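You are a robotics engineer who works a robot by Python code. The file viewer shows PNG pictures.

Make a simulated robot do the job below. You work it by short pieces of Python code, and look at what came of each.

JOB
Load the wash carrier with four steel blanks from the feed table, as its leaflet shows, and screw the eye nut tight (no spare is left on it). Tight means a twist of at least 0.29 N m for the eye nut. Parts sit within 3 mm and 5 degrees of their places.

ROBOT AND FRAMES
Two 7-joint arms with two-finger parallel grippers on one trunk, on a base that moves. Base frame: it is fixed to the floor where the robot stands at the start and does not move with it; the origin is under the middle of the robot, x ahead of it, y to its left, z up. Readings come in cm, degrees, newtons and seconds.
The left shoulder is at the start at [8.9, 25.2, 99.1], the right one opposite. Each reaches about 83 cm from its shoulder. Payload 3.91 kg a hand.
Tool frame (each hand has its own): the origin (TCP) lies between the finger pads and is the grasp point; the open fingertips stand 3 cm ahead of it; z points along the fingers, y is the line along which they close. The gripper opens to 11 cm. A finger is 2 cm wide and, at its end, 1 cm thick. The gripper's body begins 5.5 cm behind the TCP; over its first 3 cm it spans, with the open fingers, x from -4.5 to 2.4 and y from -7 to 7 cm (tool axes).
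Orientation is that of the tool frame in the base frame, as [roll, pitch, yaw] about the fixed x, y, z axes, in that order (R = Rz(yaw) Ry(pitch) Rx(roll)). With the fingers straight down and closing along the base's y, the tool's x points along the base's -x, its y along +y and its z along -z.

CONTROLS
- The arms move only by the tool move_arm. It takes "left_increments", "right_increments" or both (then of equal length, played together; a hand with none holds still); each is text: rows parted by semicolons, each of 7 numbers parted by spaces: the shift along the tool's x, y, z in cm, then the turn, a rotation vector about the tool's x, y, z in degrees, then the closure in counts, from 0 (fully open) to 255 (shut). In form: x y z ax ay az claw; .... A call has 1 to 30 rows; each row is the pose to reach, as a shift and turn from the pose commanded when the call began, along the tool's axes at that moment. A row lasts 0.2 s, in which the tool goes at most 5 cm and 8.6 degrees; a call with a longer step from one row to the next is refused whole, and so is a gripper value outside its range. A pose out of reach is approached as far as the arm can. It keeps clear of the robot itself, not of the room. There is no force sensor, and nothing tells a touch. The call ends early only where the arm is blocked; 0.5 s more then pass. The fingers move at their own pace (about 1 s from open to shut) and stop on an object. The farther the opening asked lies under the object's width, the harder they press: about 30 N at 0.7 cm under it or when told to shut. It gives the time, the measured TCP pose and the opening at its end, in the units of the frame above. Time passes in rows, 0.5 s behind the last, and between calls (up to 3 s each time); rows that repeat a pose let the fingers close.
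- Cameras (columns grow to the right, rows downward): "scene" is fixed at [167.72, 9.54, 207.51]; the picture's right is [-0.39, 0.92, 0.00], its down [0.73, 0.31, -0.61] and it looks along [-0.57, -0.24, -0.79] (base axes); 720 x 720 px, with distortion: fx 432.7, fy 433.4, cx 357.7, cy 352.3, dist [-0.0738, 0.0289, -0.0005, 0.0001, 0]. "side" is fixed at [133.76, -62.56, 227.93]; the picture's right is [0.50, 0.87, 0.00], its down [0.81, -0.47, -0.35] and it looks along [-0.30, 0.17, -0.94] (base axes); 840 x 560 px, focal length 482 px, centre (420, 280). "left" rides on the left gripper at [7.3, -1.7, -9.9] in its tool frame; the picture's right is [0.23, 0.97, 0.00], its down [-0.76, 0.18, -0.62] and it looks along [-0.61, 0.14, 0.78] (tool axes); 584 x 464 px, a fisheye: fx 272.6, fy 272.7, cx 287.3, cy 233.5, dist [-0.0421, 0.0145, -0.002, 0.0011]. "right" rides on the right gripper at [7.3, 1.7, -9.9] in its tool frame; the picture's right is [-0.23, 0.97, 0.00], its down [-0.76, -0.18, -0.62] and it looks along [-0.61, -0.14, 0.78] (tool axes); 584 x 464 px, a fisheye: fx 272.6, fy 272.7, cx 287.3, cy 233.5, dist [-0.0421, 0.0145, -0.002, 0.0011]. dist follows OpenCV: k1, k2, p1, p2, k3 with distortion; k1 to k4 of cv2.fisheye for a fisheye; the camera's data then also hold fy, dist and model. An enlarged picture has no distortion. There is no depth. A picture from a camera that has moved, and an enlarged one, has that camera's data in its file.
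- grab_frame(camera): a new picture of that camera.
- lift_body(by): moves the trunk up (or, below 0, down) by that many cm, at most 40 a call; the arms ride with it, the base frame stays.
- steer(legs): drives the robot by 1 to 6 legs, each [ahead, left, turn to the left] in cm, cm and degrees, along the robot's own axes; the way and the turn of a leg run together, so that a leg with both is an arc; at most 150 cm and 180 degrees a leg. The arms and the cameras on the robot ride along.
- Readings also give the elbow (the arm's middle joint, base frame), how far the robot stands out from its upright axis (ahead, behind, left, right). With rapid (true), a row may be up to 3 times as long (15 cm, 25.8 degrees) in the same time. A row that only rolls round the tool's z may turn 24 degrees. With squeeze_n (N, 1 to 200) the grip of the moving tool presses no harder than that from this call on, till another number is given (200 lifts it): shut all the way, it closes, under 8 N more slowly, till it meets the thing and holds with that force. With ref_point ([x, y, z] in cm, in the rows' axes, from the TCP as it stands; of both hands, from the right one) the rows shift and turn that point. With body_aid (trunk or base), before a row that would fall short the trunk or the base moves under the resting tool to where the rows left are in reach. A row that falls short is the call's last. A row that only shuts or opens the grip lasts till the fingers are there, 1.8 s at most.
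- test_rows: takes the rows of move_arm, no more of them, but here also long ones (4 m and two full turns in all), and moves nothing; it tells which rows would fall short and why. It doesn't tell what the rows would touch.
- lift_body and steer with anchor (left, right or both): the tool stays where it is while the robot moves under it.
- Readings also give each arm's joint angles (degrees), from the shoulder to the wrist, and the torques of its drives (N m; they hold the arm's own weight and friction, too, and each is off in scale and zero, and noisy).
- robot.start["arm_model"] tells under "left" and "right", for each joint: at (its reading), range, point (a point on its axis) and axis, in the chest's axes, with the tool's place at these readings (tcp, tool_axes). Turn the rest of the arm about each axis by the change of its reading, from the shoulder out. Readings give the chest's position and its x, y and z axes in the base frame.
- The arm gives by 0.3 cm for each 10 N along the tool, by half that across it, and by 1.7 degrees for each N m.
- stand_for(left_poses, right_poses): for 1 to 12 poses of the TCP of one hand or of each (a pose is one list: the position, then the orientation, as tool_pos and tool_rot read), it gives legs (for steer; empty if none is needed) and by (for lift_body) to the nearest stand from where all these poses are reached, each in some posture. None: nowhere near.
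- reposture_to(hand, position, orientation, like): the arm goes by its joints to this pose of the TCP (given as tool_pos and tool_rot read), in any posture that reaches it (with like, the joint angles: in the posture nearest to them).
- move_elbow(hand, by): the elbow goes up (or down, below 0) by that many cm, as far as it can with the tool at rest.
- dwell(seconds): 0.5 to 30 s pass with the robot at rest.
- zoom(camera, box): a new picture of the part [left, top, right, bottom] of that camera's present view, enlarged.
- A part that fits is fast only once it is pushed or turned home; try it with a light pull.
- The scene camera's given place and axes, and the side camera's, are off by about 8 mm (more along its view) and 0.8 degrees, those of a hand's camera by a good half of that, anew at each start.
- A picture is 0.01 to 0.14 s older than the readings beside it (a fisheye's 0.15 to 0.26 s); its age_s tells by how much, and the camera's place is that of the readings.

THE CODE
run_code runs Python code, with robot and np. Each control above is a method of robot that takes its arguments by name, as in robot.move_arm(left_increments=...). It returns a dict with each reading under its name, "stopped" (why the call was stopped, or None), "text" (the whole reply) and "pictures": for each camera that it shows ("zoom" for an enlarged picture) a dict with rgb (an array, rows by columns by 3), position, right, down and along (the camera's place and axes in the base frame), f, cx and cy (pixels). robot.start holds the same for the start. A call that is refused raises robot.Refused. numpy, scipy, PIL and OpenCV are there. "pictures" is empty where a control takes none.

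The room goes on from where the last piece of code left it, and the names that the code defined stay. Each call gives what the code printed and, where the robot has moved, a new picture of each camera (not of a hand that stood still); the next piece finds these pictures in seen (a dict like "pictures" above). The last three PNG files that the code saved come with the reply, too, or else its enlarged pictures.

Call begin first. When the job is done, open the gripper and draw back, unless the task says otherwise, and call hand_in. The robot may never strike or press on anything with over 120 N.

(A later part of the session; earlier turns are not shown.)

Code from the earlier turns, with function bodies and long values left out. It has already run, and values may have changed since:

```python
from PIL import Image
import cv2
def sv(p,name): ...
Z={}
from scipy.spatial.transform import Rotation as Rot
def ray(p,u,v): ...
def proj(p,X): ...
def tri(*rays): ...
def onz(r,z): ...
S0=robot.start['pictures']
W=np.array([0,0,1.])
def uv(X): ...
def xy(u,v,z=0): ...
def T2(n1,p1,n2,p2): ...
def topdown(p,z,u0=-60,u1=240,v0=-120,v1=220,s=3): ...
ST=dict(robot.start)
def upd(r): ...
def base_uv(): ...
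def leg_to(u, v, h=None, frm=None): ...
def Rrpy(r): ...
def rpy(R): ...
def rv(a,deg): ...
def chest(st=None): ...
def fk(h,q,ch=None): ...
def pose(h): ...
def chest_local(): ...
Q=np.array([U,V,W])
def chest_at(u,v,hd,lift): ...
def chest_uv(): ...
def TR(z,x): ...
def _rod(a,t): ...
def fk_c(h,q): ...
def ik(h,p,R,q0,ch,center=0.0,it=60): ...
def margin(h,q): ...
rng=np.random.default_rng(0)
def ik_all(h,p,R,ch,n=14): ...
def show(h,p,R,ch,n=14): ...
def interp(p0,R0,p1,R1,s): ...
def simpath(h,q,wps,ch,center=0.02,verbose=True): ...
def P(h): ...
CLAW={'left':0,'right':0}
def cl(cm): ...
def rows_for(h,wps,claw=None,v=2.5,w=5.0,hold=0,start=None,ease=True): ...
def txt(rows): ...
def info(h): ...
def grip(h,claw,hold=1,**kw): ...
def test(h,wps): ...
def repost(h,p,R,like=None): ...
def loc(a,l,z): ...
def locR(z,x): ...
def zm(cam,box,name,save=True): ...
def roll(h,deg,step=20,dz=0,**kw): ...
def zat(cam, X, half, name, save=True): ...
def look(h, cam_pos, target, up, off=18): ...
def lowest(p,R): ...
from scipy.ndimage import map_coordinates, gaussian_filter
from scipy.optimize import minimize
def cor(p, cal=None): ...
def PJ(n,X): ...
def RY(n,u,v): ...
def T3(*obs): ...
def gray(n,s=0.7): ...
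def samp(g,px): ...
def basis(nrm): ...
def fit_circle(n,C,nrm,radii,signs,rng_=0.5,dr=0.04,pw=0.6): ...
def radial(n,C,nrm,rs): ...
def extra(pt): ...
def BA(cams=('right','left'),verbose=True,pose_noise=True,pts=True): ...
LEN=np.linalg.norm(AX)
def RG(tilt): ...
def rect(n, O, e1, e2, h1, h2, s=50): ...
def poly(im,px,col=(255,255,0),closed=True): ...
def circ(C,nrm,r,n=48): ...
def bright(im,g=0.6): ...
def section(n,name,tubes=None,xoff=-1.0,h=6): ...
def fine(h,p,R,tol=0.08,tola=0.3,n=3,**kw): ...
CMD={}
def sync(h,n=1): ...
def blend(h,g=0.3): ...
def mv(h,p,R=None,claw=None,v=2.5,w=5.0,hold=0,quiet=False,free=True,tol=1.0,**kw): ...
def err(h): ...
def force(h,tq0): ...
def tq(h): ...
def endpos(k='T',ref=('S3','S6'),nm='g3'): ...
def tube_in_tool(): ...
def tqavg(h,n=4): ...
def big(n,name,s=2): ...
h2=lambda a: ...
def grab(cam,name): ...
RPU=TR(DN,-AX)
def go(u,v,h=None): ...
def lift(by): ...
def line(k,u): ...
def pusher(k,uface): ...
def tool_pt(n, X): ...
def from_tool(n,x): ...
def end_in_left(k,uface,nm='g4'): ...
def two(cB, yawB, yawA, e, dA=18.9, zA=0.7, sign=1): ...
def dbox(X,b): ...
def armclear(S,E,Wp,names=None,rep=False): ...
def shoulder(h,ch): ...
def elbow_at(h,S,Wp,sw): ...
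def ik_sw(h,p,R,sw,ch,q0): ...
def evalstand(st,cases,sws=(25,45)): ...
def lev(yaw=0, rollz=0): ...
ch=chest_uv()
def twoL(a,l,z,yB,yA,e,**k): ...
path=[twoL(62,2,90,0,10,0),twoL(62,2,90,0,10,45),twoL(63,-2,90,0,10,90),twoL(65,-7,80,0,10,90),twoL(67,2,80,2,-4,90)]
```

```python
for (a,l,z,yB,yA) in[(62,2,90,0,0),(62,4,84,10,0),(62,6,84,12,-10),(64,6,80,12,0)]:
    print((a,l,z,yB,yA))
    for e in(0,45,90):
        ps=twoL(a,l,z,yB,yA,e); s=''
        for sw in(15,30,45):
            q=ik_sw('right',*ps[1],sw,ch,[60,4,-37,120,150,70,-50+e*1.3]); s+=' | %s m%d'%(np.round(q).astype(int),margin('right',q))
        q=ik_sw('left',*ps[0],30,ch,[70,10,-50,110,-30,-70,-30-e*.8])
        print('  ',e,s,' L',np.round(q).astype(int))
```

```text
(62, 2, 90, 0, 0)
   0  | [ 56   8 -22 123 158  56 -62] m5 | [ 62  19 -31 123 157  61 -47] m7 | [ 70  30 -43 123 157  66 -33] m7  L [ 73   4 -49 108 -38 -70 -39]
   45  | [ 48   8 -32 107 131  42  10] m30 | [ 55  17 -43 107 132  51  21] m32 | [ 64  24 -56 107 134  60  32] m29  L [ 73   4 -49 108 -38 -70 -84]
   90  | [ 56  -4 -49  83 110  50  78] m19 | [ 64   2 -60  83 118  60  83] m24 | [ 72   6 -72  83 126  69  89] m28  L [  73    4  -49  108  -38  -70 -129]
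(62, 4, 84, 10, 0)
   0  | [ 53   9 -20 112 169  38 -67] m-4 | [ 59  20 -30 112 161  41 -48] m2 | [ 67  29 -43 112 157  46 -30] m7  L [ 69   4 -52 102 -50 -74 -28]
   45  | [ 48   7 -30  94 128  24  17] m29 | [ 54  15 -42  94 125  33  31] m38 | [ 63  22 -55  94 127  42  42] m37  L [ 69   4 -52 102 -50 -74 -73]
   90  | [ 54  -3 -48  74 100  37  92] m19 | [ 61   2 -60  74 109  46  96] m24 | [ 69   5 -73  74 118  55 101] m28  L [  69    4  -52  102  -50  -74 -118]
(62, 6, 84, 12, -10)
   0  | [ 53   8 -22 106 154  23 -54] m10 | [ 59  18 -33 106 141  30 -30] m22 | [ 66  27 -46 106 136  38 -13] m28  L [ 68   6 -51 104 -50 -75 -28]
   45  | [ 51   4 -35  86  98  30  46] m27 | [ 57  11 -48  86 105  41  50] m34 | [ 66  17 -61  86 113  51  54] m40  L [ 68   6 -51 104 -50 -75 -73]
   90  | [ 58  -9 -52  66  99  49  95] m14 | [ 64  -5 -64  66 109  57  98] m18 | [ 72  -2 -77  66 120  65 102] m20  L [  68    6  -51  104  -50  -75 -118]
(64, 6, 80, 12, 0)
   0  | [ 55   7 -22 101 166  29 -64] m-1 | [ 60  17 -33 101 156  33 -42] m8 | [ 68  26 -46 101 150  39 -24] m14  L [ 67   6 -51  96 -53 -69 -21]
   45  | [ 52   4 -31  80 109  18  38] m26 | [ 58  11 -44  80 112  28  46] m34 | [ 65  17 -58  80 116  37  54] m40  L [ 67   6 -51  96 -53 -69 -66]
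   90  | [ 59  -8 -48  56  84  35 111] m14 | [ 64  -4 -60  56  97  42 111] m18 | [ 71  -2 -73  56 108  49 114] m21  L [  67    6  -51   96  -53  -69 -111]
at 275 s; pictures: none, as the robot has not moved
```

```python
RA0=lev(8)@rv([1,0,0],-10)
pA0=loc(58,-34,88)
q=ik_sw('right',pA0,RA0,30,ch,[59,18,-33,106,141,30,-30]); print(np.round(q))
def repost(h,p,R,like=None):
    kw={} if like is None else {'like':[float(x) for x in like]}
    r=upd(robot.reposture_to(hand=h,position=[float(x) for x in Q.T@np.array(p,float)],orientation=[float(x) for x in rpy(Q.T@R)],**kw)); CMD[h]=(np.array(p,float),R); print(err(h)); sync(h); info(h); return r
mv('right',loc(50,-40,96),hold=0)
repost('right',pA0,RA0,like=q)
print(ST['left_opening'])
```

```text
[ 37.  27.   5. 123. 201.  23. -80.]
right tcp [124.55  49.75  95.73] z [-0.  0. -1.] x [-1.   -0.01  0.  ] open 0.0 elb [110.  75. 103.] q [135.  65. -77.  99. -82. 111. 125.]
Traceback (most recent call last):
  File "code61", line 9, in <module>
    repost('right',pA0,RA0,like=q)
    ~~~~~~^^^^^^^^^^^^^^^^^^^^^^^^
  File "code61", line 7, in repost
    r=upd(robot.reposture_to(hand=h,position=[float(x) for x in Q.T@np.array(p,float)],orientation=[float(x) for x in rpy(Q.T@R)],**kw)); CMD[h]=(np.array(p,float),R); print(err(h)); sync(h); info(h); return r
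          ~~~~~~~~~~~~~~~~~~^^^^^^^^^^^^^^^^^^^^^^^^^^^^^^^^^^^^^^^^^^^^^^^^^^^^^^^^^^^^^^^^^^^^^^^^^^^^^^^^^^^^^^^^^^^^^^^^^^^^^^^^^^^
Refused: it found no way there; nothing moved
at 277 s; pictures: scene, right, side
```

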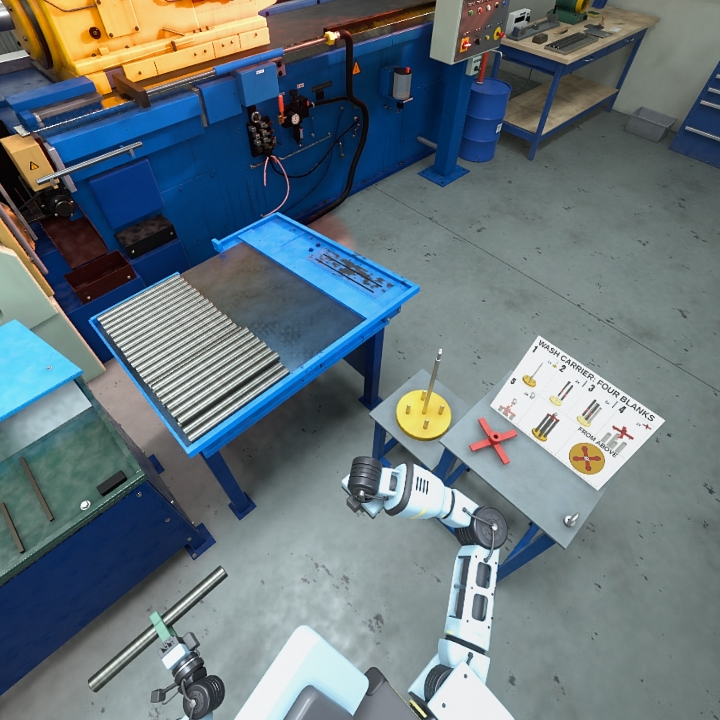

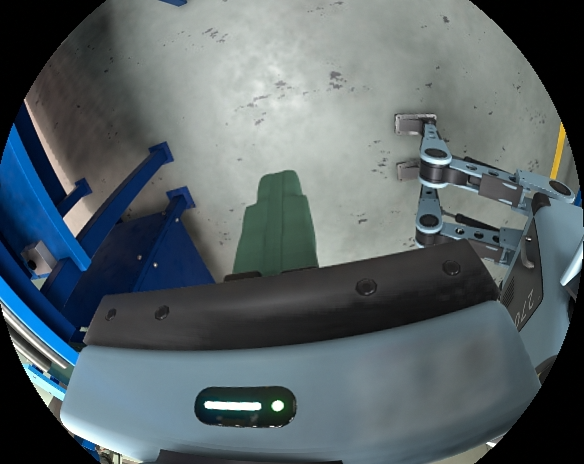

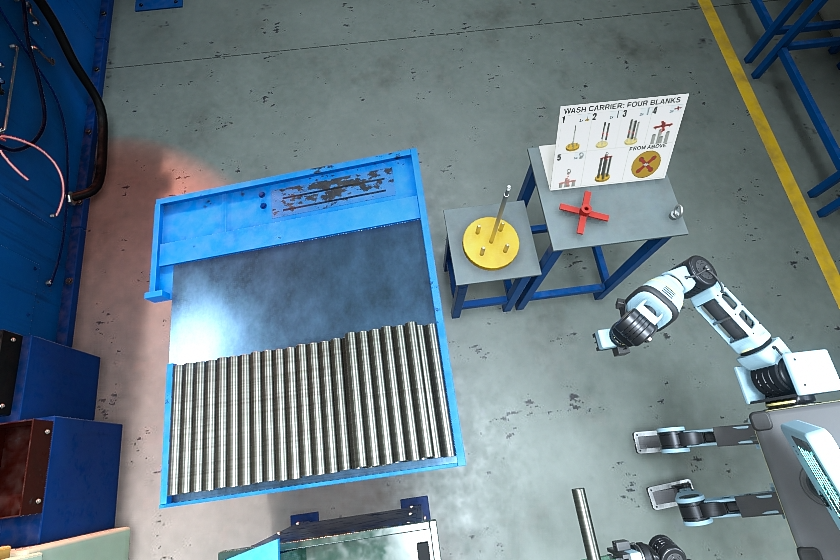

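```python
for (a,l,z,yw,pt) in[(60,-32,88,-10,-15),(60,-30,86,-5,-20),(62,-32,84,-10,-20)]:
    RA0=lev(yw)@rv([1,0,0],pt); pA0=loc(a,l,z)
    q=ik_sw('right',pA0,RA0,35,ch,[59,18,-33,106,141,30,-30]); print(np.round(q))
try:
    repost('right',pA0,RA0,like=q)
except robot.Refused as e: print(e)
```

```text
[ 45.  30. -14. 120. 136.  39. -25.]
[ 43.  29. -16. 116. 119.  30.  -9.]
[ 45.  28. -17. 109. 111.  33.  -2.]
it found no way there; nothing moved
at 277 s; pictures: scene, side
```

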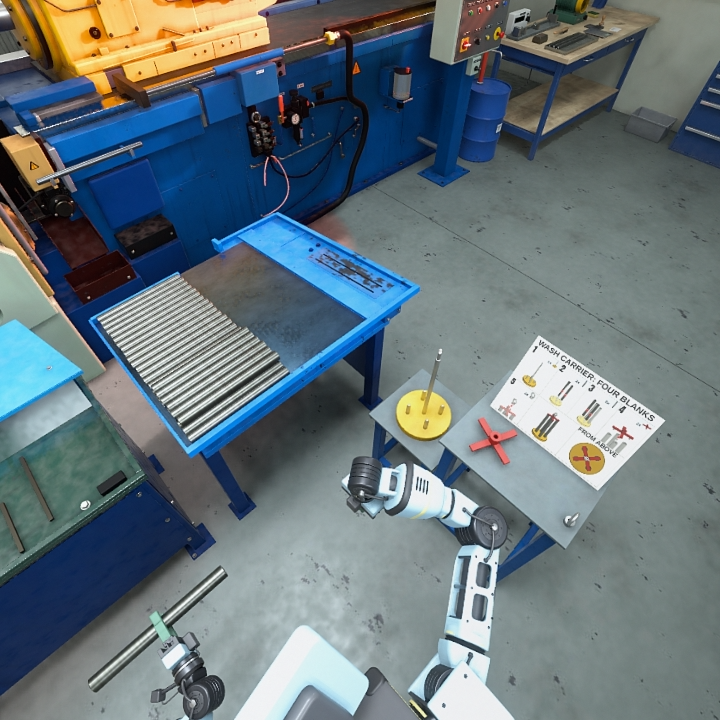

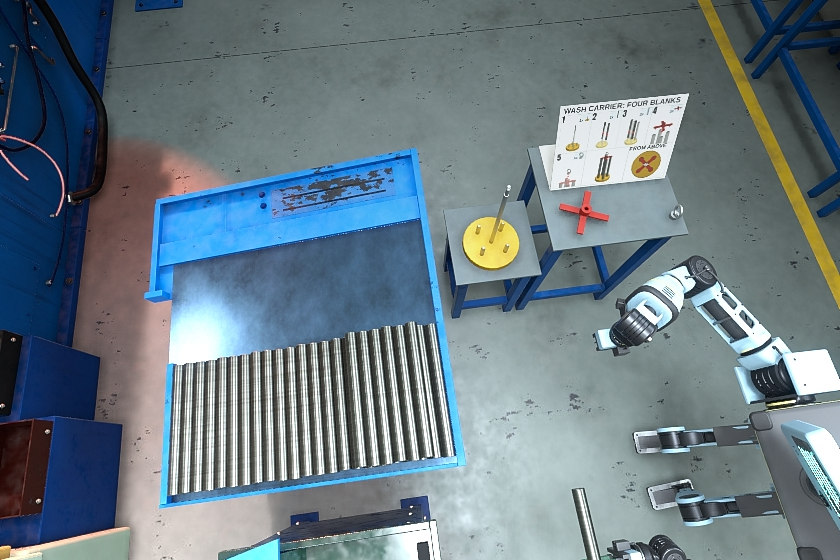

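```python
def jposes(h,qs,step=4.0):
    ch=chest_uv(); q0=np.array(ST[h+'_joint angles']); out=[]
    for q1 in qs:
        q1=np.array(q1,float); n=int(np.ceil(np.abs(q1-q0).max()/step))
        for i in range(1,n+1):
            p,R,pts,_=fk(h,q0+(q1-q0)*i/n,ch); out.append((p,R,pts))
        q0=q1
    return out
def tube_dist(X):
    p,R=P('left'); d=np.array(X)-p; t=np.clip(d@R[:,0],-18,18); return np.linalg.norm(d-t*R[:,0])
def play(h,poses,claw=None):
    for i in range(0,len(poses),28):
        seg=poses[i:i+28]; p0,R0=CMD[h]
        rows=[np.r_[R0.T@(x[0]-p0),np.degrees(Rot.from_matrix(R0.T@x[1]).as_rotvec()),CLAW[h]] for x in seg]
        r=upd(robot.move_arm(**{h+'_increments':txt(rows)})); CMD[h]=(seg[-1][0],seg[-1][1])
        e=err(h); info(h)
        if r.get('stopped') or np.linalg.norm(e[0])>1 or np.linalg.norm(e[1])>4: print(r['text'][:300],e); sync(h); raise RuntimeError('short')
ps=jposes('right',[[50,45,-20,108,-70,32,110],[48,42,-17,108,111,33,-2]],3.5)
print(len(ps),min(tube_dist(x[0]) for x in ps),np.min([x[0] for x in ps],0),np.max([x[0] for x in ps],0))
r=test('right',[(x[0],x[1]) for x in ps[2::3]])
```

```text
77 16.498027668018743 [126.14  37.28  80.36] [146.91  48.99  94.85]
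every row is in reach
at 277 s; pictures: scene, side
```

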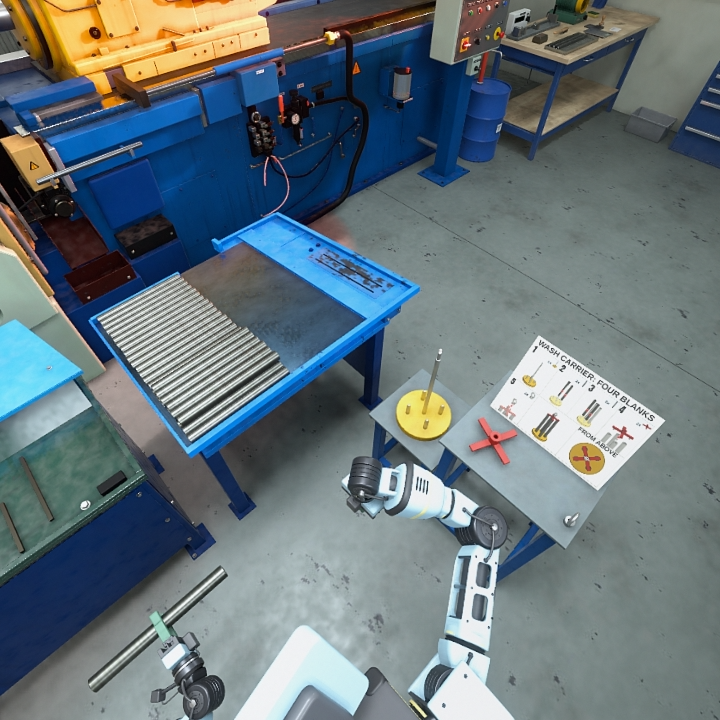

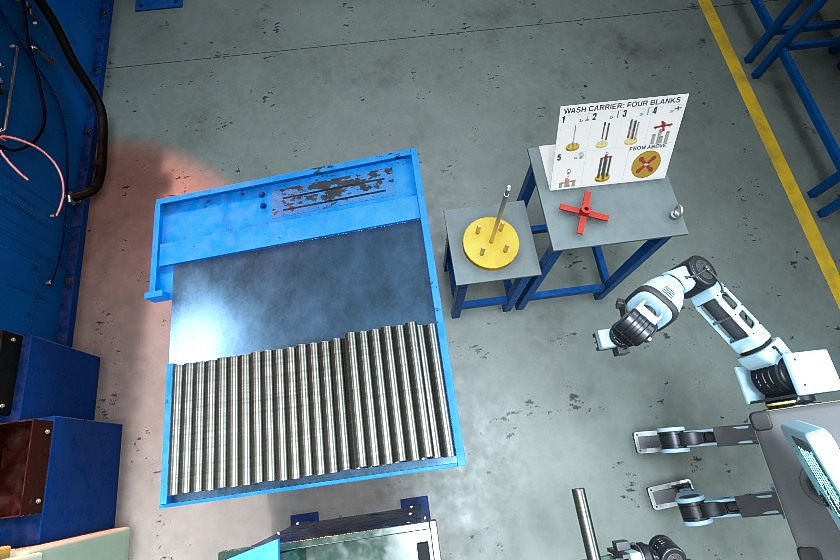

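```python
play('right',jposes('right',[[50,55,-20,108,-70,32,110]],3.5))
def elbow(h,by):
    r=upd(robot.move_elbow(hand=h,by=float(by))); info(h); return r
ze=fk('right',[50,55,-20,108,-70,32,110],chest_uv())[2][3][2]
elbow('right',ze-uv(ST['right_elbow'])[2])
q=np.array(ST['right_joint angles'])
ps=jposes('right',[[48,48,-17,108,111,33,-2]],3.5); print(min(tube_dist(x[0]) for x in ps))
```

```text
right tcp [138.65  43.31  80.  ] z [ 0.77 -0.6  -0.2 ] x [-0.32 -0.1  -0.94] open 0.0 elb [109.  81.  89.] q [ 70.  68. -51. 108. -33.  18.  82.]
right tcp [138.62  43.31  79.95] z [ 0.77 -0.6  -0.2 ] x [-0.32 -0.1  -0.94] open 0.0 elb [112.  83.  82.] q [ 50.  56. -22. 108. -67.  31. 108.]
22.266160821323698
at 283 s; pictures: scene, right, side
```

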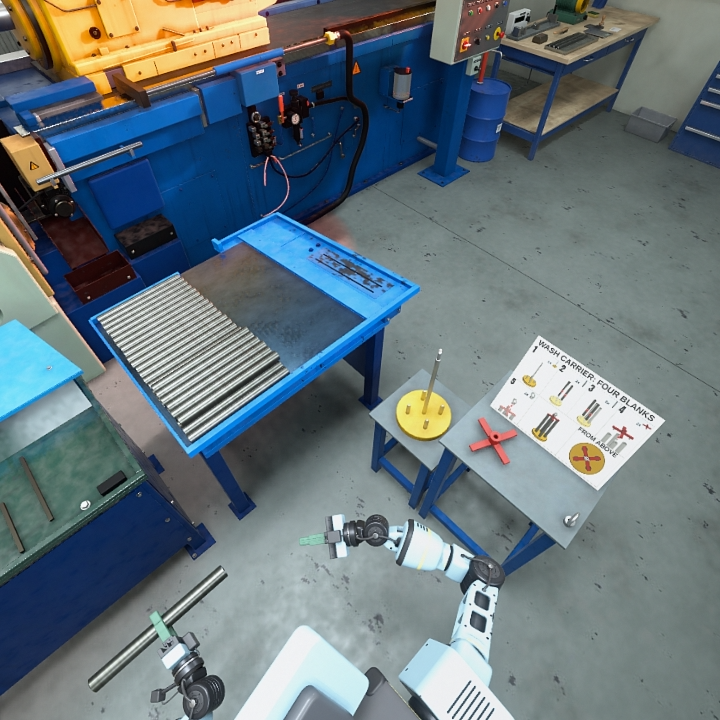

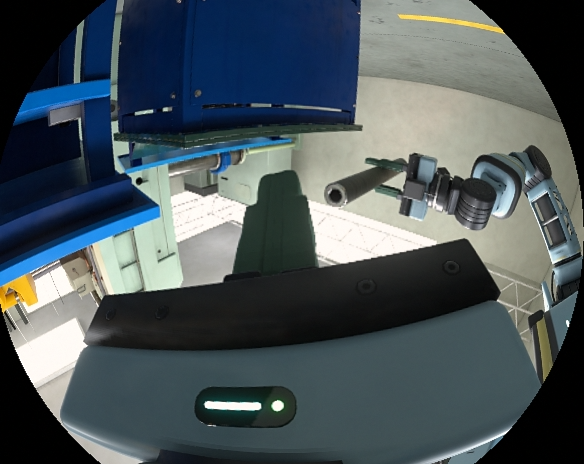

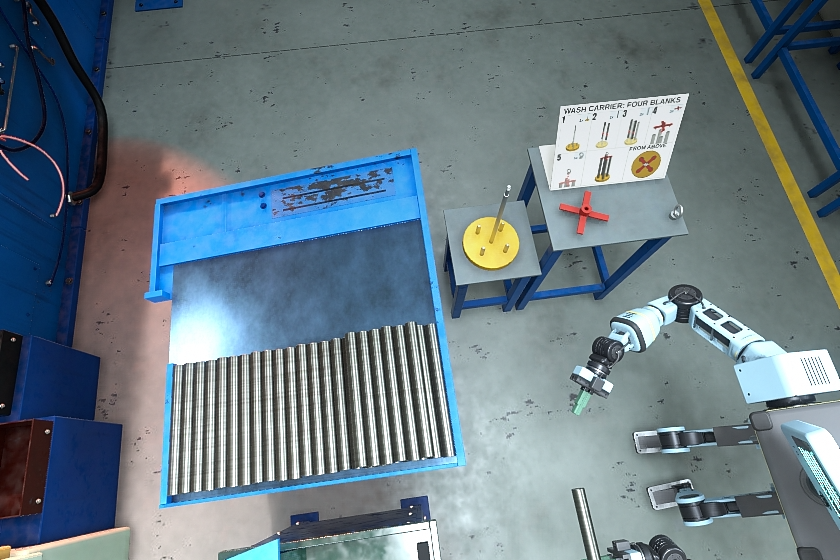

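```python
def tube_end_nominal():
    p,R=P('left'); return p-R[:,0]*(LEN/2)
E=tube_end_nominal(); zat('right',E,4,'k0')
pL,RL=P('left')
px,C,s=fit_circle('k0',E,RL[:,0],[1.07,1.61],[-1,1],1.0); print('end in left tool',RL.T@(C-pL),s)
play('right',ps)
```

```text
end in left tool [-17.88   0.2    0.45] 12.776562321817908
right tcp [134.79  43.29  94.38] z [ 0.52 -0.59  0.62] x [ 0.62 -0.23 -0.75] open 0.0 elb [124.  83.  71.] q [ 45.  27.   4. 107. -31.  33.  98.]
right tcp [123.97  37.29  90.24] z [-0.1  -0.9   0.43] x [ 0.91 -0.26 -0.32] open 0.0 elb [129.  82.  70.] q [ 46.  18.   9. 107. -21.  -5. 107.]
at 295 s; pictures: scene, right, side, k0.png
```

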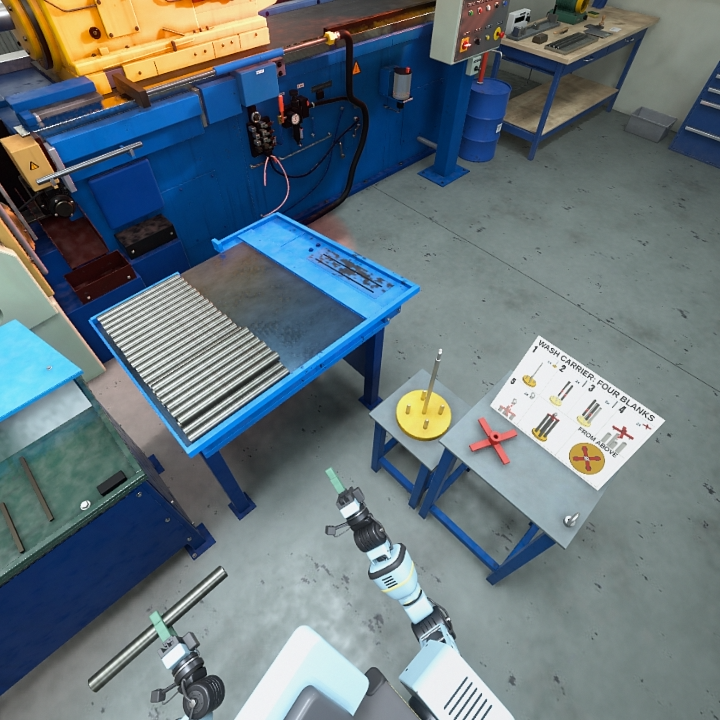

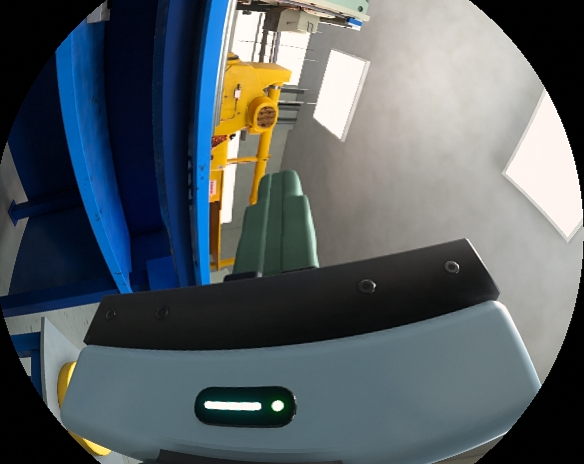

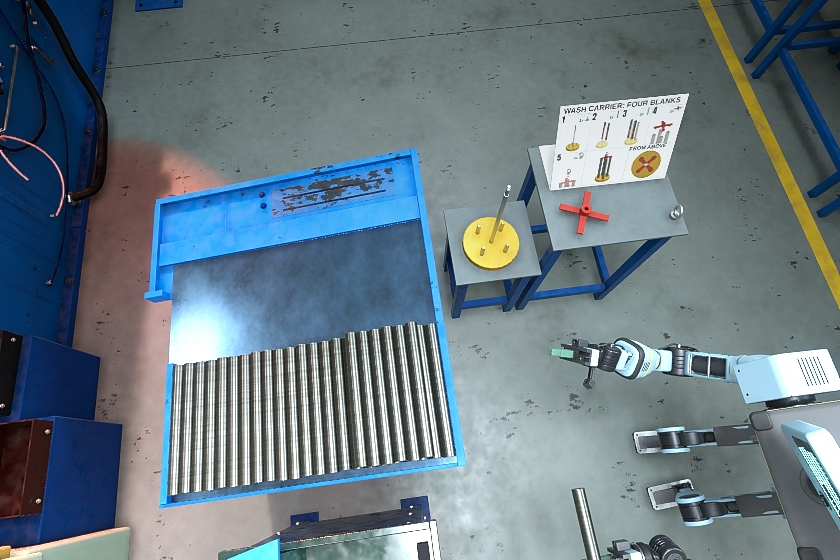

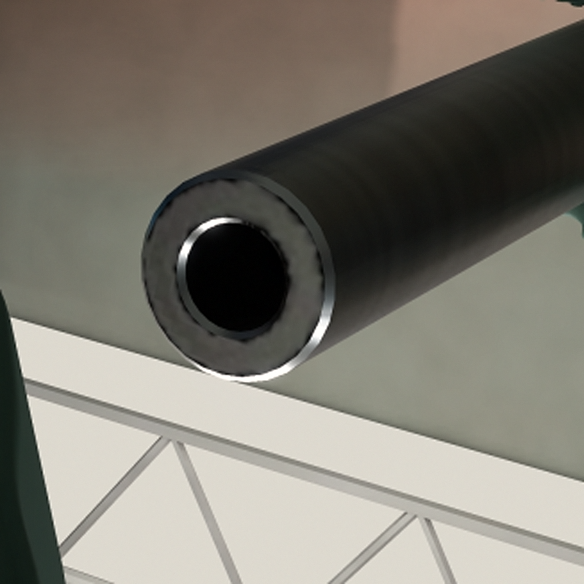

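```python
p,R=CMD['right']
try: repost('right',p,R,like=[48,48,-17,108,111,33,-2])
except robot.Refused as e: print(e)
```

```text
(array([-0.09, -0.02,  0.  ]), array([-0.06,  0.08,  0.24]))
right tcp [123.91  37.42  90.36] z [-0.1  -0.9   0.43] x [ 0.91 -0.26 -0.33] open 0.0 elb [114.  83.  80.] q [ 50.  51. -21. 108. 111.  36.   1.]
at 299 s; pictures: scene, side
```

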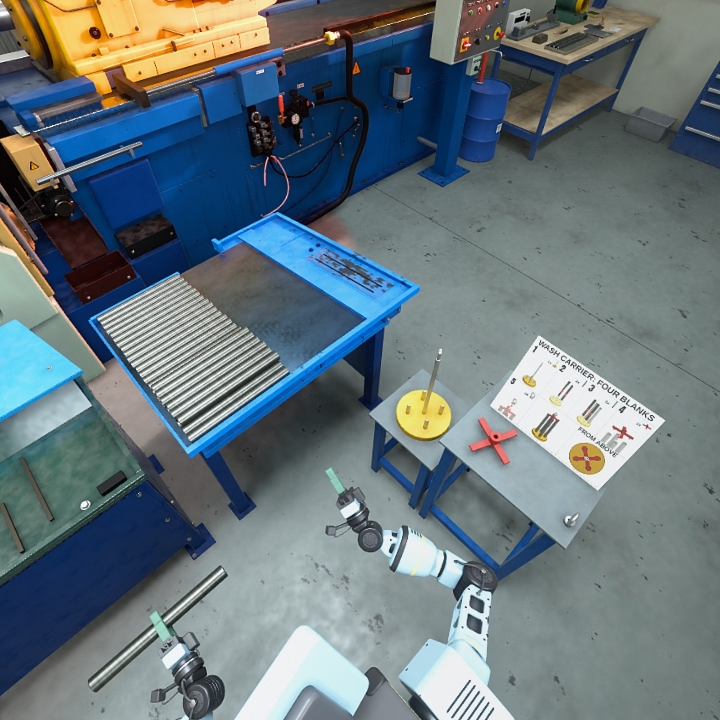

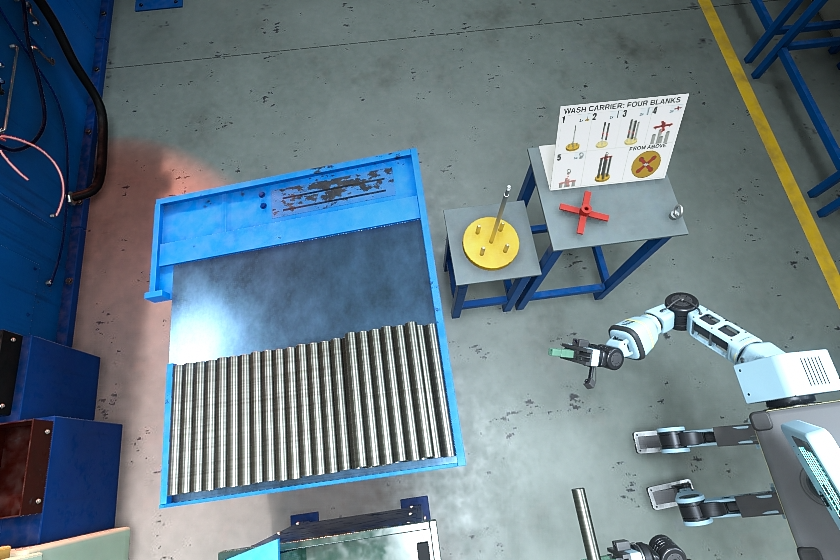

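```python
mv('left',loc(59,5,87),lev(6),v=1.0,w=1.5,hold=2,free=True)
pL,RL=CMD['left']
def Apose(x,z=0.7,yA=-10,off=(0.0,0.0)):
    pL,RL=CMD['left']; RA=RL@rv([1,0,0],yA); return pL+RL@np.array([x,off[0],off[1]])-RA[:,2]*z,RA
pA,RA=Apose(-26,off=(0.1,0.3))
test('right',[(pA,RA)])
mv('right',pA,RA,claw=cl(6),v=2,w=4,hold=2)
pA,RA=Apose(-21,off=(0.1,0.3)); mv('right',pA,RA,v=1,hold=2)
zat('right',tube_end_nominal(),4,'k1')
```

```text
left tcp [169.44  40.52  87.  ] z [ 0.1  -1.    0.01] x [1.  0.1 0. ] open 3.49 elb [195.  69.  76.] q [ 75.  13. -61. 112. -42. -82. -26.]
every row is in reach
right tcp [143.73  38.34  87.04] z [ 0.1  -0.98  0.18] x [ 1.   0.1 -0. ] open 6.02 elb [120.  78.  76.] q [ 59.  37. -38. 119. 142.  43. -17.]
right tcp [148.82  38.82  86.93] z [ 0.1  -0.98  0.18] x [ 1.   0.1 -0. ] open 6.02 elb [125.  77.  74.] q [ 61.  30. -42. 118. 139.  48. -21.]
at 305 s; pictures: scene, right, left, side, k1.png
```

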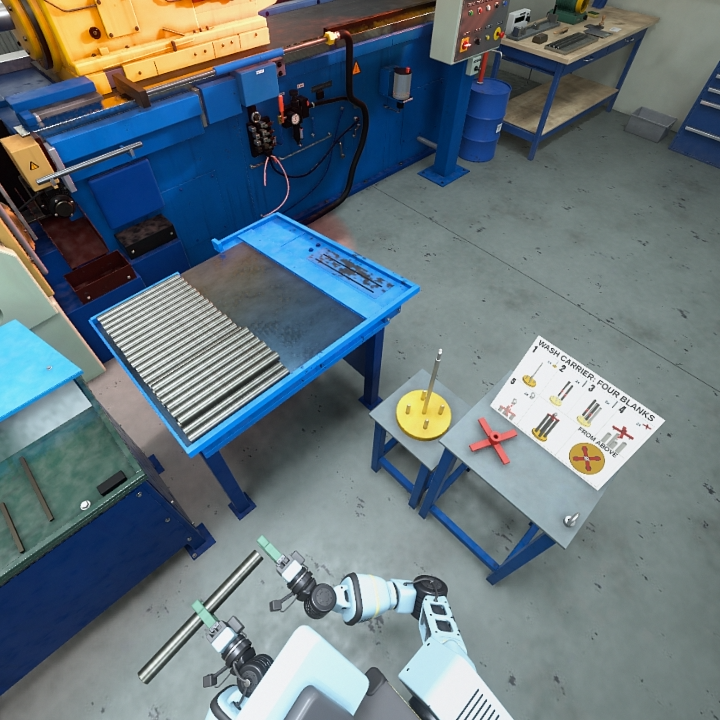

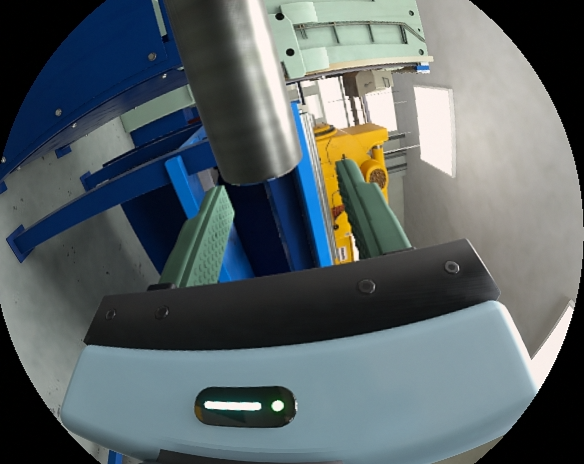

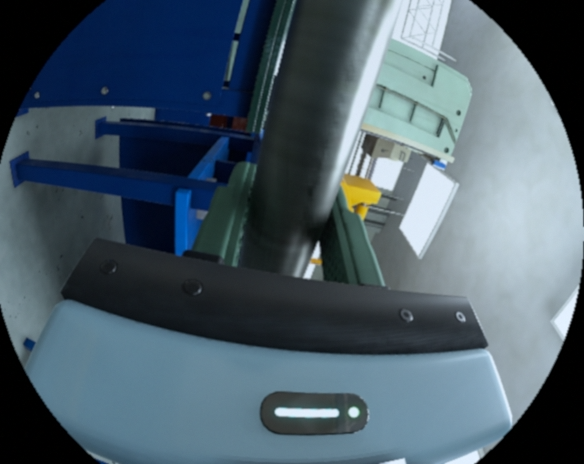

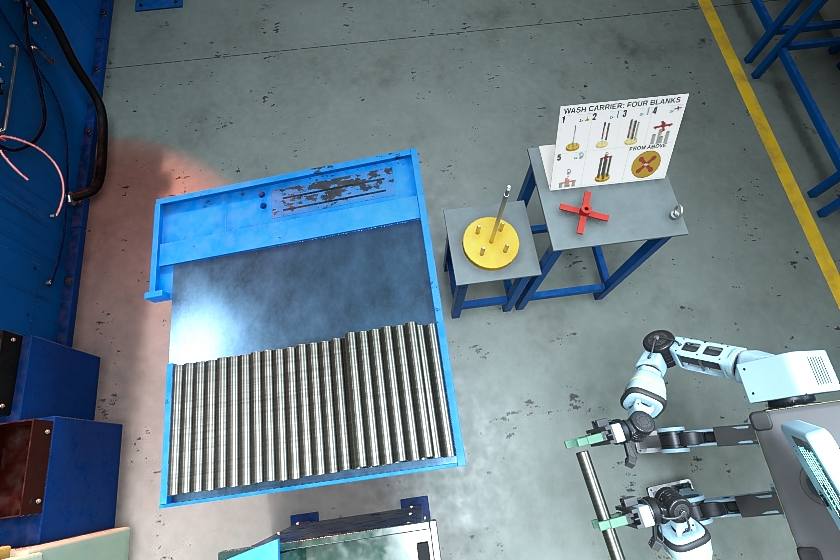

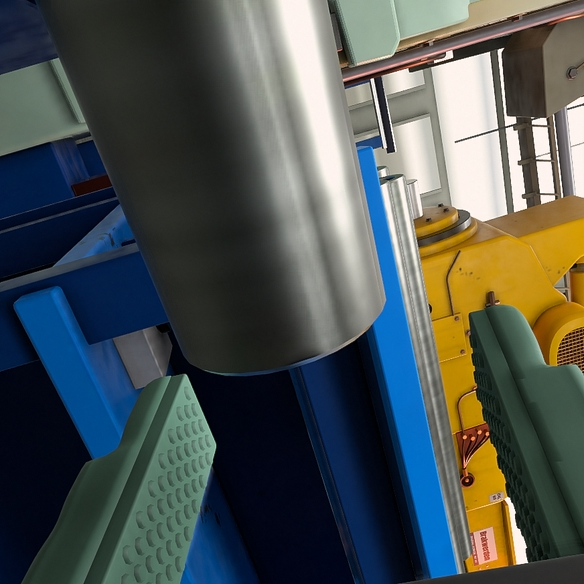

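```python
def cyl_model(c,C,a,r=1.755,s0=0.3,s1=4.5,endc=0.15,ns=24,arc=75):
    o=c['position']; d=C-o; d=d-a*(d@a); D=np.linalg.norm(d); d/=D; e=np.cross(a,d)
    sa=r/D; ca=np.sqrt(1-sa*sa); s=np.linspace(s0,s1,ns)[:,None]; X=[];N=[]
    for sg in(-1,1):
        n=sg*ca*e-sa*d; X.append(C+s*a+r*n); N.append(np.tile(n,(ns,1)))
    if endc is not None:
        t=np.radians(np.linspace(-arc,arc,ns))[:,None]; X.append(C+a*endc+r*(-np.cos(t)*d+np.sin(t)*e)); N.append(np.tile(-a,(ns,1)))
    return np.concatenate(X),np.concatenate(N)
def fit_cyl(n,C,a,free_dir=False,rng_=0.5,draw=None,**k):
    c=cor(Z[n]); im=gaussian_filter(np.sqrt(Z[n]['rgb'].astype(float)),(1.0,1.0,0)); b1,b2=basis(a); H,Wd=im.shape[:2]
    def par(x):
        aa=a+(x[3]*b1+x[4]*b2)*0.2 if free_dir else a; aa=aa/np.linalg.norm(aa); return C+x[0]*b1+x[1]*b2+x[2]*a,aa
    def sc(x,w=2.0):
        X,N=cyl_model(c,*par(x),**k); p=proj(c,X); q=proj(c,X+0.01*N)-p; q/=np.linalg.norm(q,axis=1)[:,None]
        d=np.sqrt(sum((samp(im[...,j],p+w*q)-samp(im[...,j],p-w*q))**2 for j in range(3)))
        return -np.mean(np.minimum(d,4)**0.7)
    nd=5 if free_dir else 3
    cands=[np.r_[rng.uniform(-rng_,rng_,3),np.zeros(nd-3)] for i in range(1200)]
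    cands=sorted(cands,key=lambda x:sc(x,5))[:6]; best=None
    for x in cands:
        for w in(4,2):
            r=minimize(sc,x,args=(w,),method='Nelder-Mead',options={'xatol':0.003,'fatol':1e-4,'initial_simplex':x+np.r_[np.zeros((1,nd)),0.05*np.eye(nd)]}); x=r.x
        if best is None or r.fun<best.fun: best=r
    Cc,aa=par(best.x)
    if draw:
        o=bright(Z[n]['rgb'],0.8).copy()
        for p in proj(c,cyl_model(c,Cc,aa,**k)[0]): cv2.circle(o,(int(round(p[0])),int(round(p[1]))),1,(255,0,255),-1)
        Image.fromarray(o).save(draw+'.png')
    return Cc,aa,-best.fun
pL,RL=P('left')
C,a,s=fit_cyl('k1',tube_end_nominal()+RL@[0,0.1,0.3],RL[:,0],draw='k1')
print('end in right tool',tool_pt('k1',C),'in left tool',RL.T@(C-pL),s,err('left'),err('right'))
```

```text
end in right tool [ 2.39 -0.22  0.62] in left tool [-18.28  -0.17   0.38] 2.4233941022357093 (array([-0.18, -0.02,  0.02]), array([-0.51, -0.09, -0.24])) (array([ 0.1 , -0.02, -0.02]), array([ 0.05,  0.05, -0.1 ]))
at 305 s; pictures: k1.png
```

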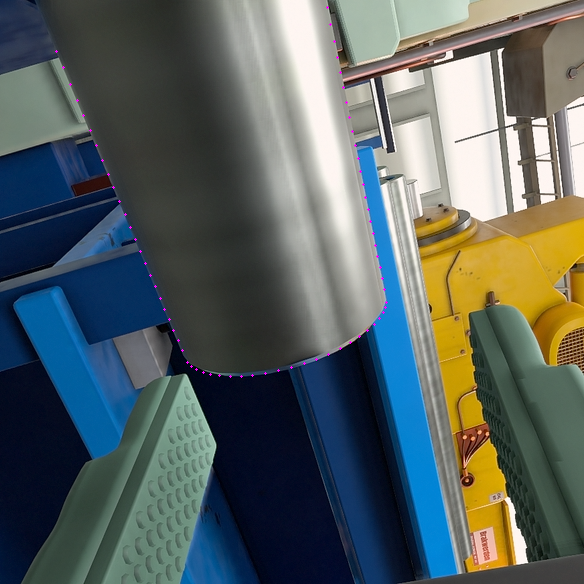

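```python
pA,RA=CMD['right']
mv('right',pA+RA@[4.0,-0.2,0],RA,v=0.7,hold=2,free=False)
grip('right',cl(3.9),hold=1); grip('right',255,hold=2)
print(err('left'),err('right'),ST['left_opening'])
zm('left',[150,0,450,300],'h0',save=False); zm('right',[150,0,450,300],'h2',save=False)
go(160,168,-90)
zm('left',[150,0,450,300],'h1',save=False); zm('right',[150,0,450,300],'h3',save=False)
Image.fromarray(np.concatenate([np.concatenate([Z['h0']['rgb'],Z['h1']['rgb']],1),np.concatenate([Z['h2']['rgb'],Z['h3']['rgb']],1)],0)).save('cmp.png')
```

```text
right tcp [152.69  39.21  86.94] z [ 0.1  -0.98  0.18] x [ 1.   0.1 -0. ] open 6.02 elb [128.  75.  73.] q [ 62.  24. -45. 117. 136.  50. -23.]
right opening 3.89
right opening 3.54
(array([-0.16, -0.03,  0.02]), array([-0.42,  0.02, -0.14])) (array([ 0.05, -0.08,  0.08]), array([ 0.36, -0.02, -0.1 ])) 3.49
base uv [159.6 167.9 -89.8] [64.1, 32.0, 37.1, 44.3]
at 313 s; pictures: scene, right, left, side, cmp.png
```

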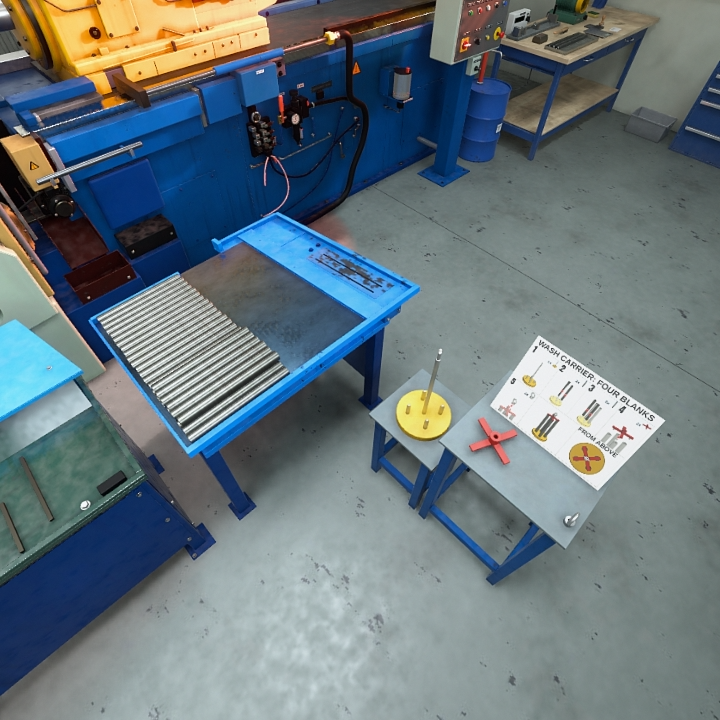

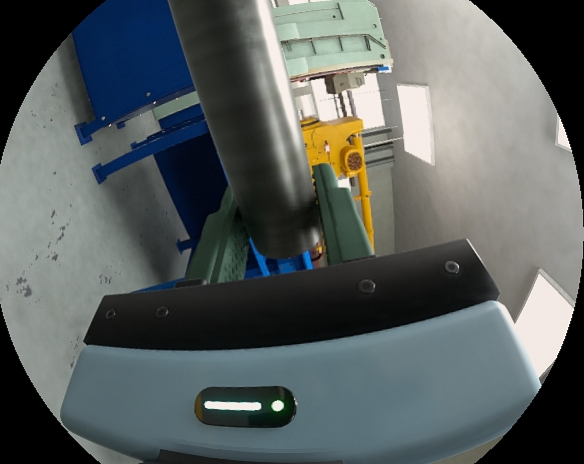

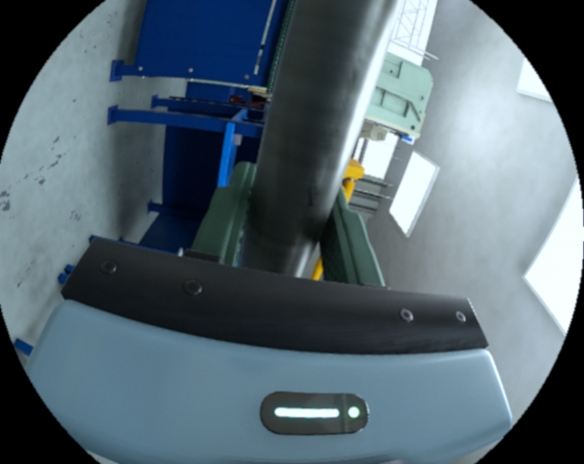

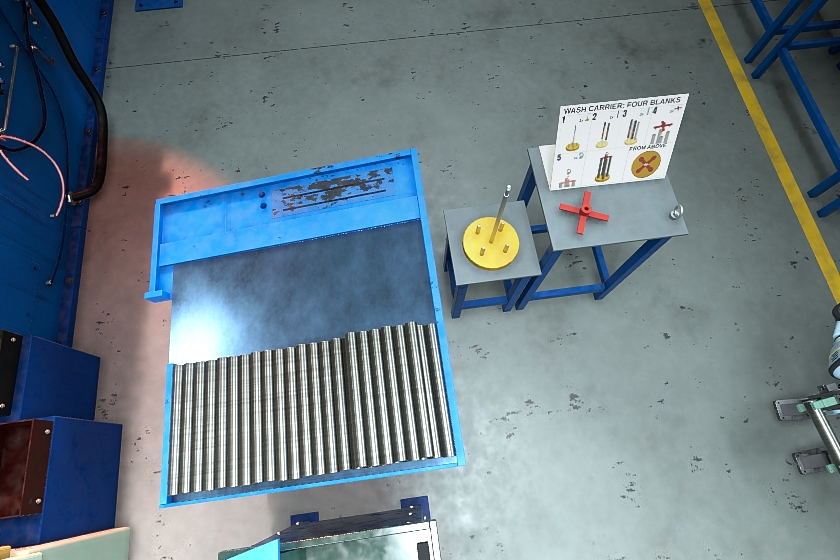

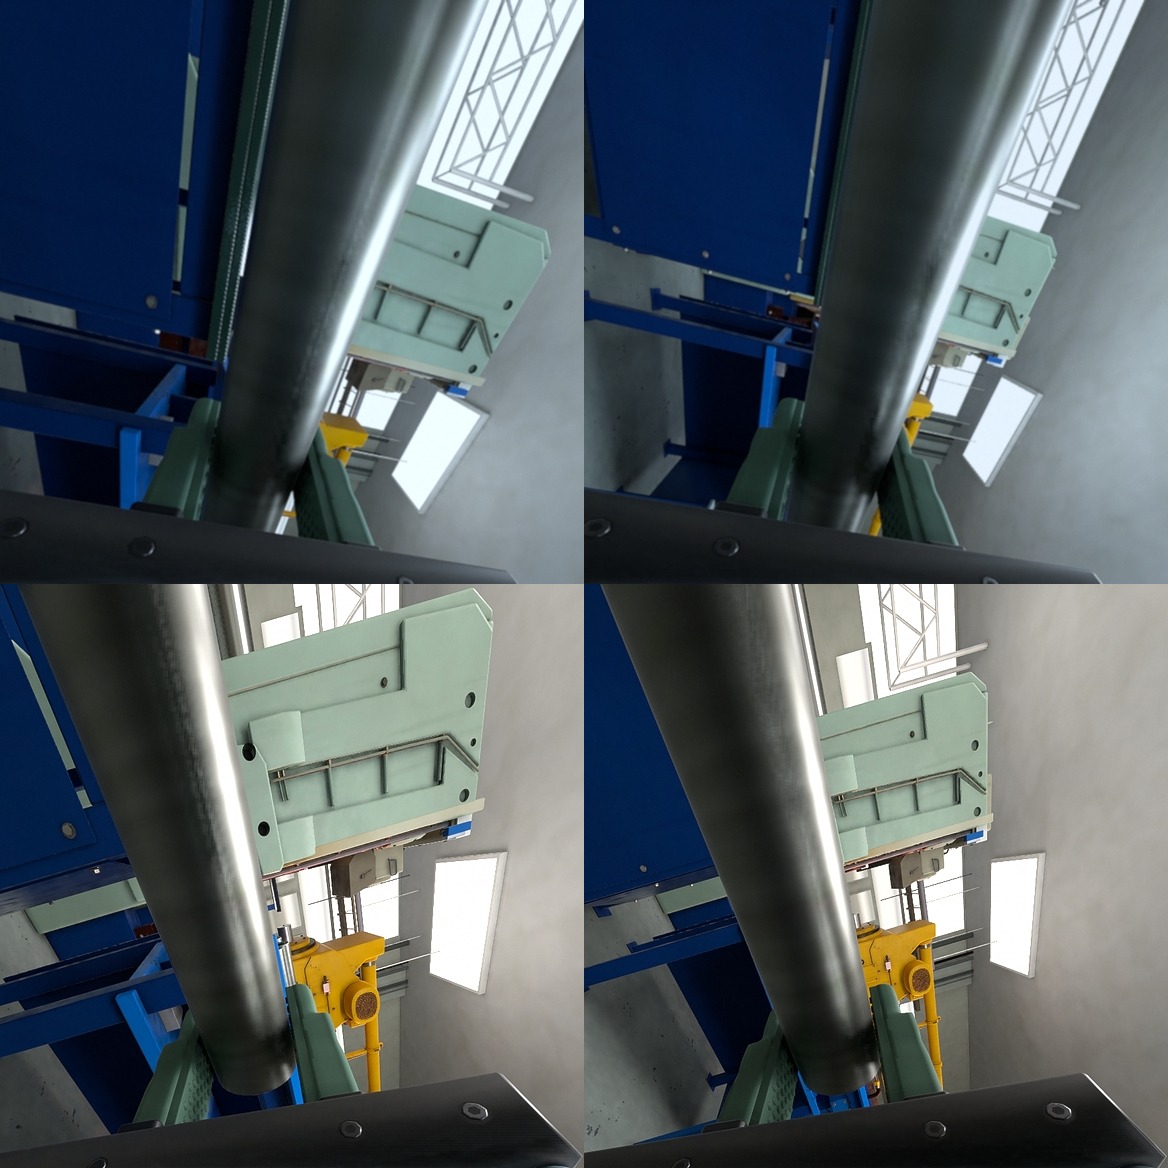

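```python
go(110,169,-90); go(40,169,-90)
print(ST['left_opening'],ST['right_opening']); info('left')
```

```text
base uv [109.6 169.6 -90.1] [64.1, 32.0, 37.1, 44.3]
base uv [ 40.9 168.9 -89.9] [64.1, 32.0, 37.1, 44.3]
3.49 3.54
left tcp [ 45.83 109.53  86.79] z [ 0.1  -0.99  0.01] x [ 0.99  0.1  -0.  ] open 3.49 elb [ 71. 138.  76.] q [ 75.  13. -61. 112. -42. -82. -26.]
at 324 s; pictures: scene, right, left, side
```

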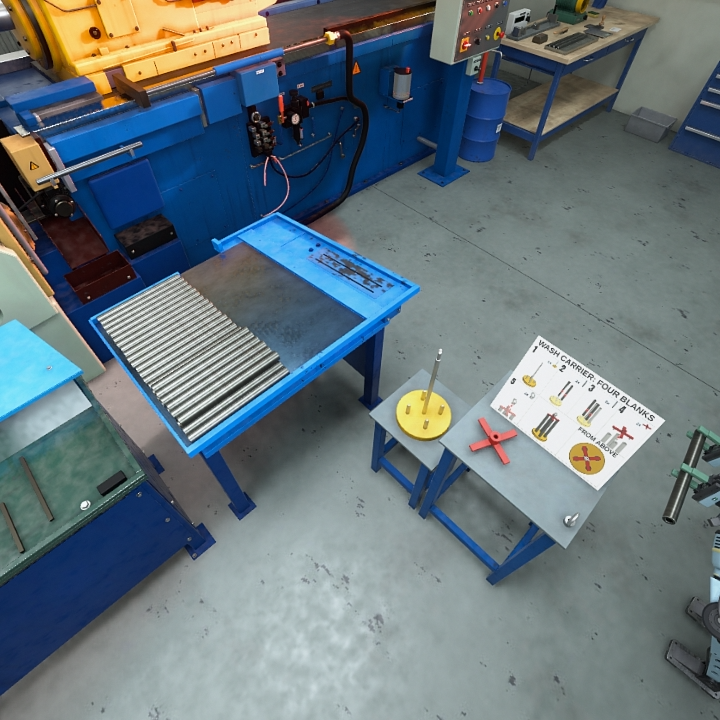

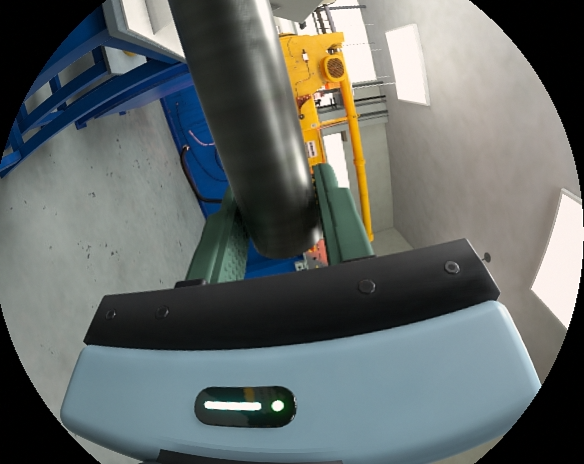

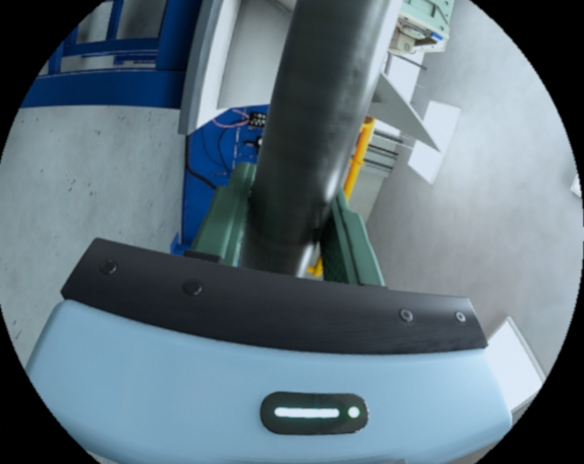

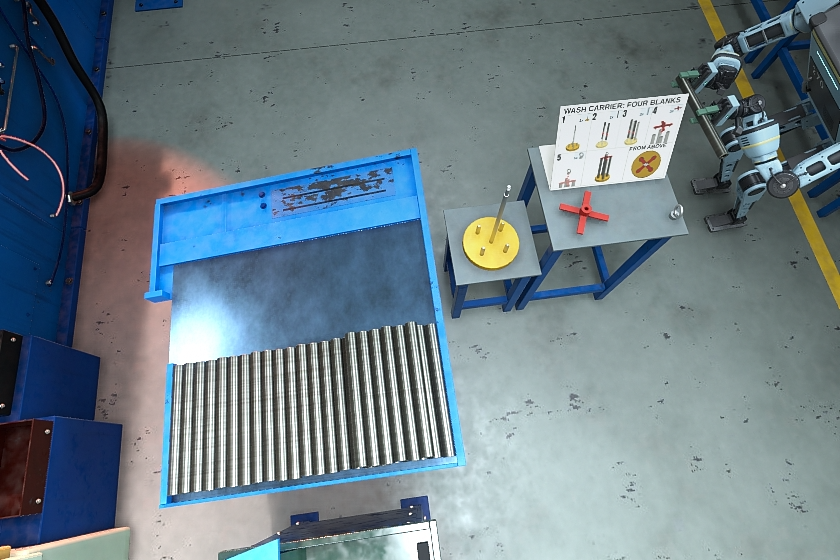

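```python
print('post',uv(onz(ray(S0['scene'],445,182),0)))
go(-32,169,-90); go(-32,90,-90); go(-32,14,-90); go(-32,14,-40); go(-32,14,12)
print(ST['left_opening'],ST['right_opening']); info('left'); info('right')
```

```text
post [-152.4 -124.8    0. ]
base uv [-32.6 168.4 -89.5] [64.1, 32.0, 37.0, 44.3]
base uv [-32.3  89.8 -90.2] [64.1, 32.0, 37.1, 44.3]
base uv [-32.3  14.6 -90.6] [64.2, 31.9, 37.1, 44.3]
base uv [-32.5  14.2 -39.5] [64.2, 32.0, 37.2, 44.2]
base uv [-31.5  14.1  12.8] [64.2, 31.9, 37.2, 44.1]
3.49 3.54
left tcp [24.92 32.14 86.71] z [0.95 0.32 0.01] x [-0.32  0.95 -0.  ] open 3.49 elb [-8. 50. 75.] q [ 75.  13. -61. 112. -42. -81. -26.]
right tcp [30.24 16.07 86.83] z [0.94 0.31 0.18] x [-0.31  0.95 -0.  ] open 3.54 elb [  0. -16.  73.] q [ 62.  24. -45. 116. 136.  51. -23.]
at 345 s; pictures: scene, right, left, side
```

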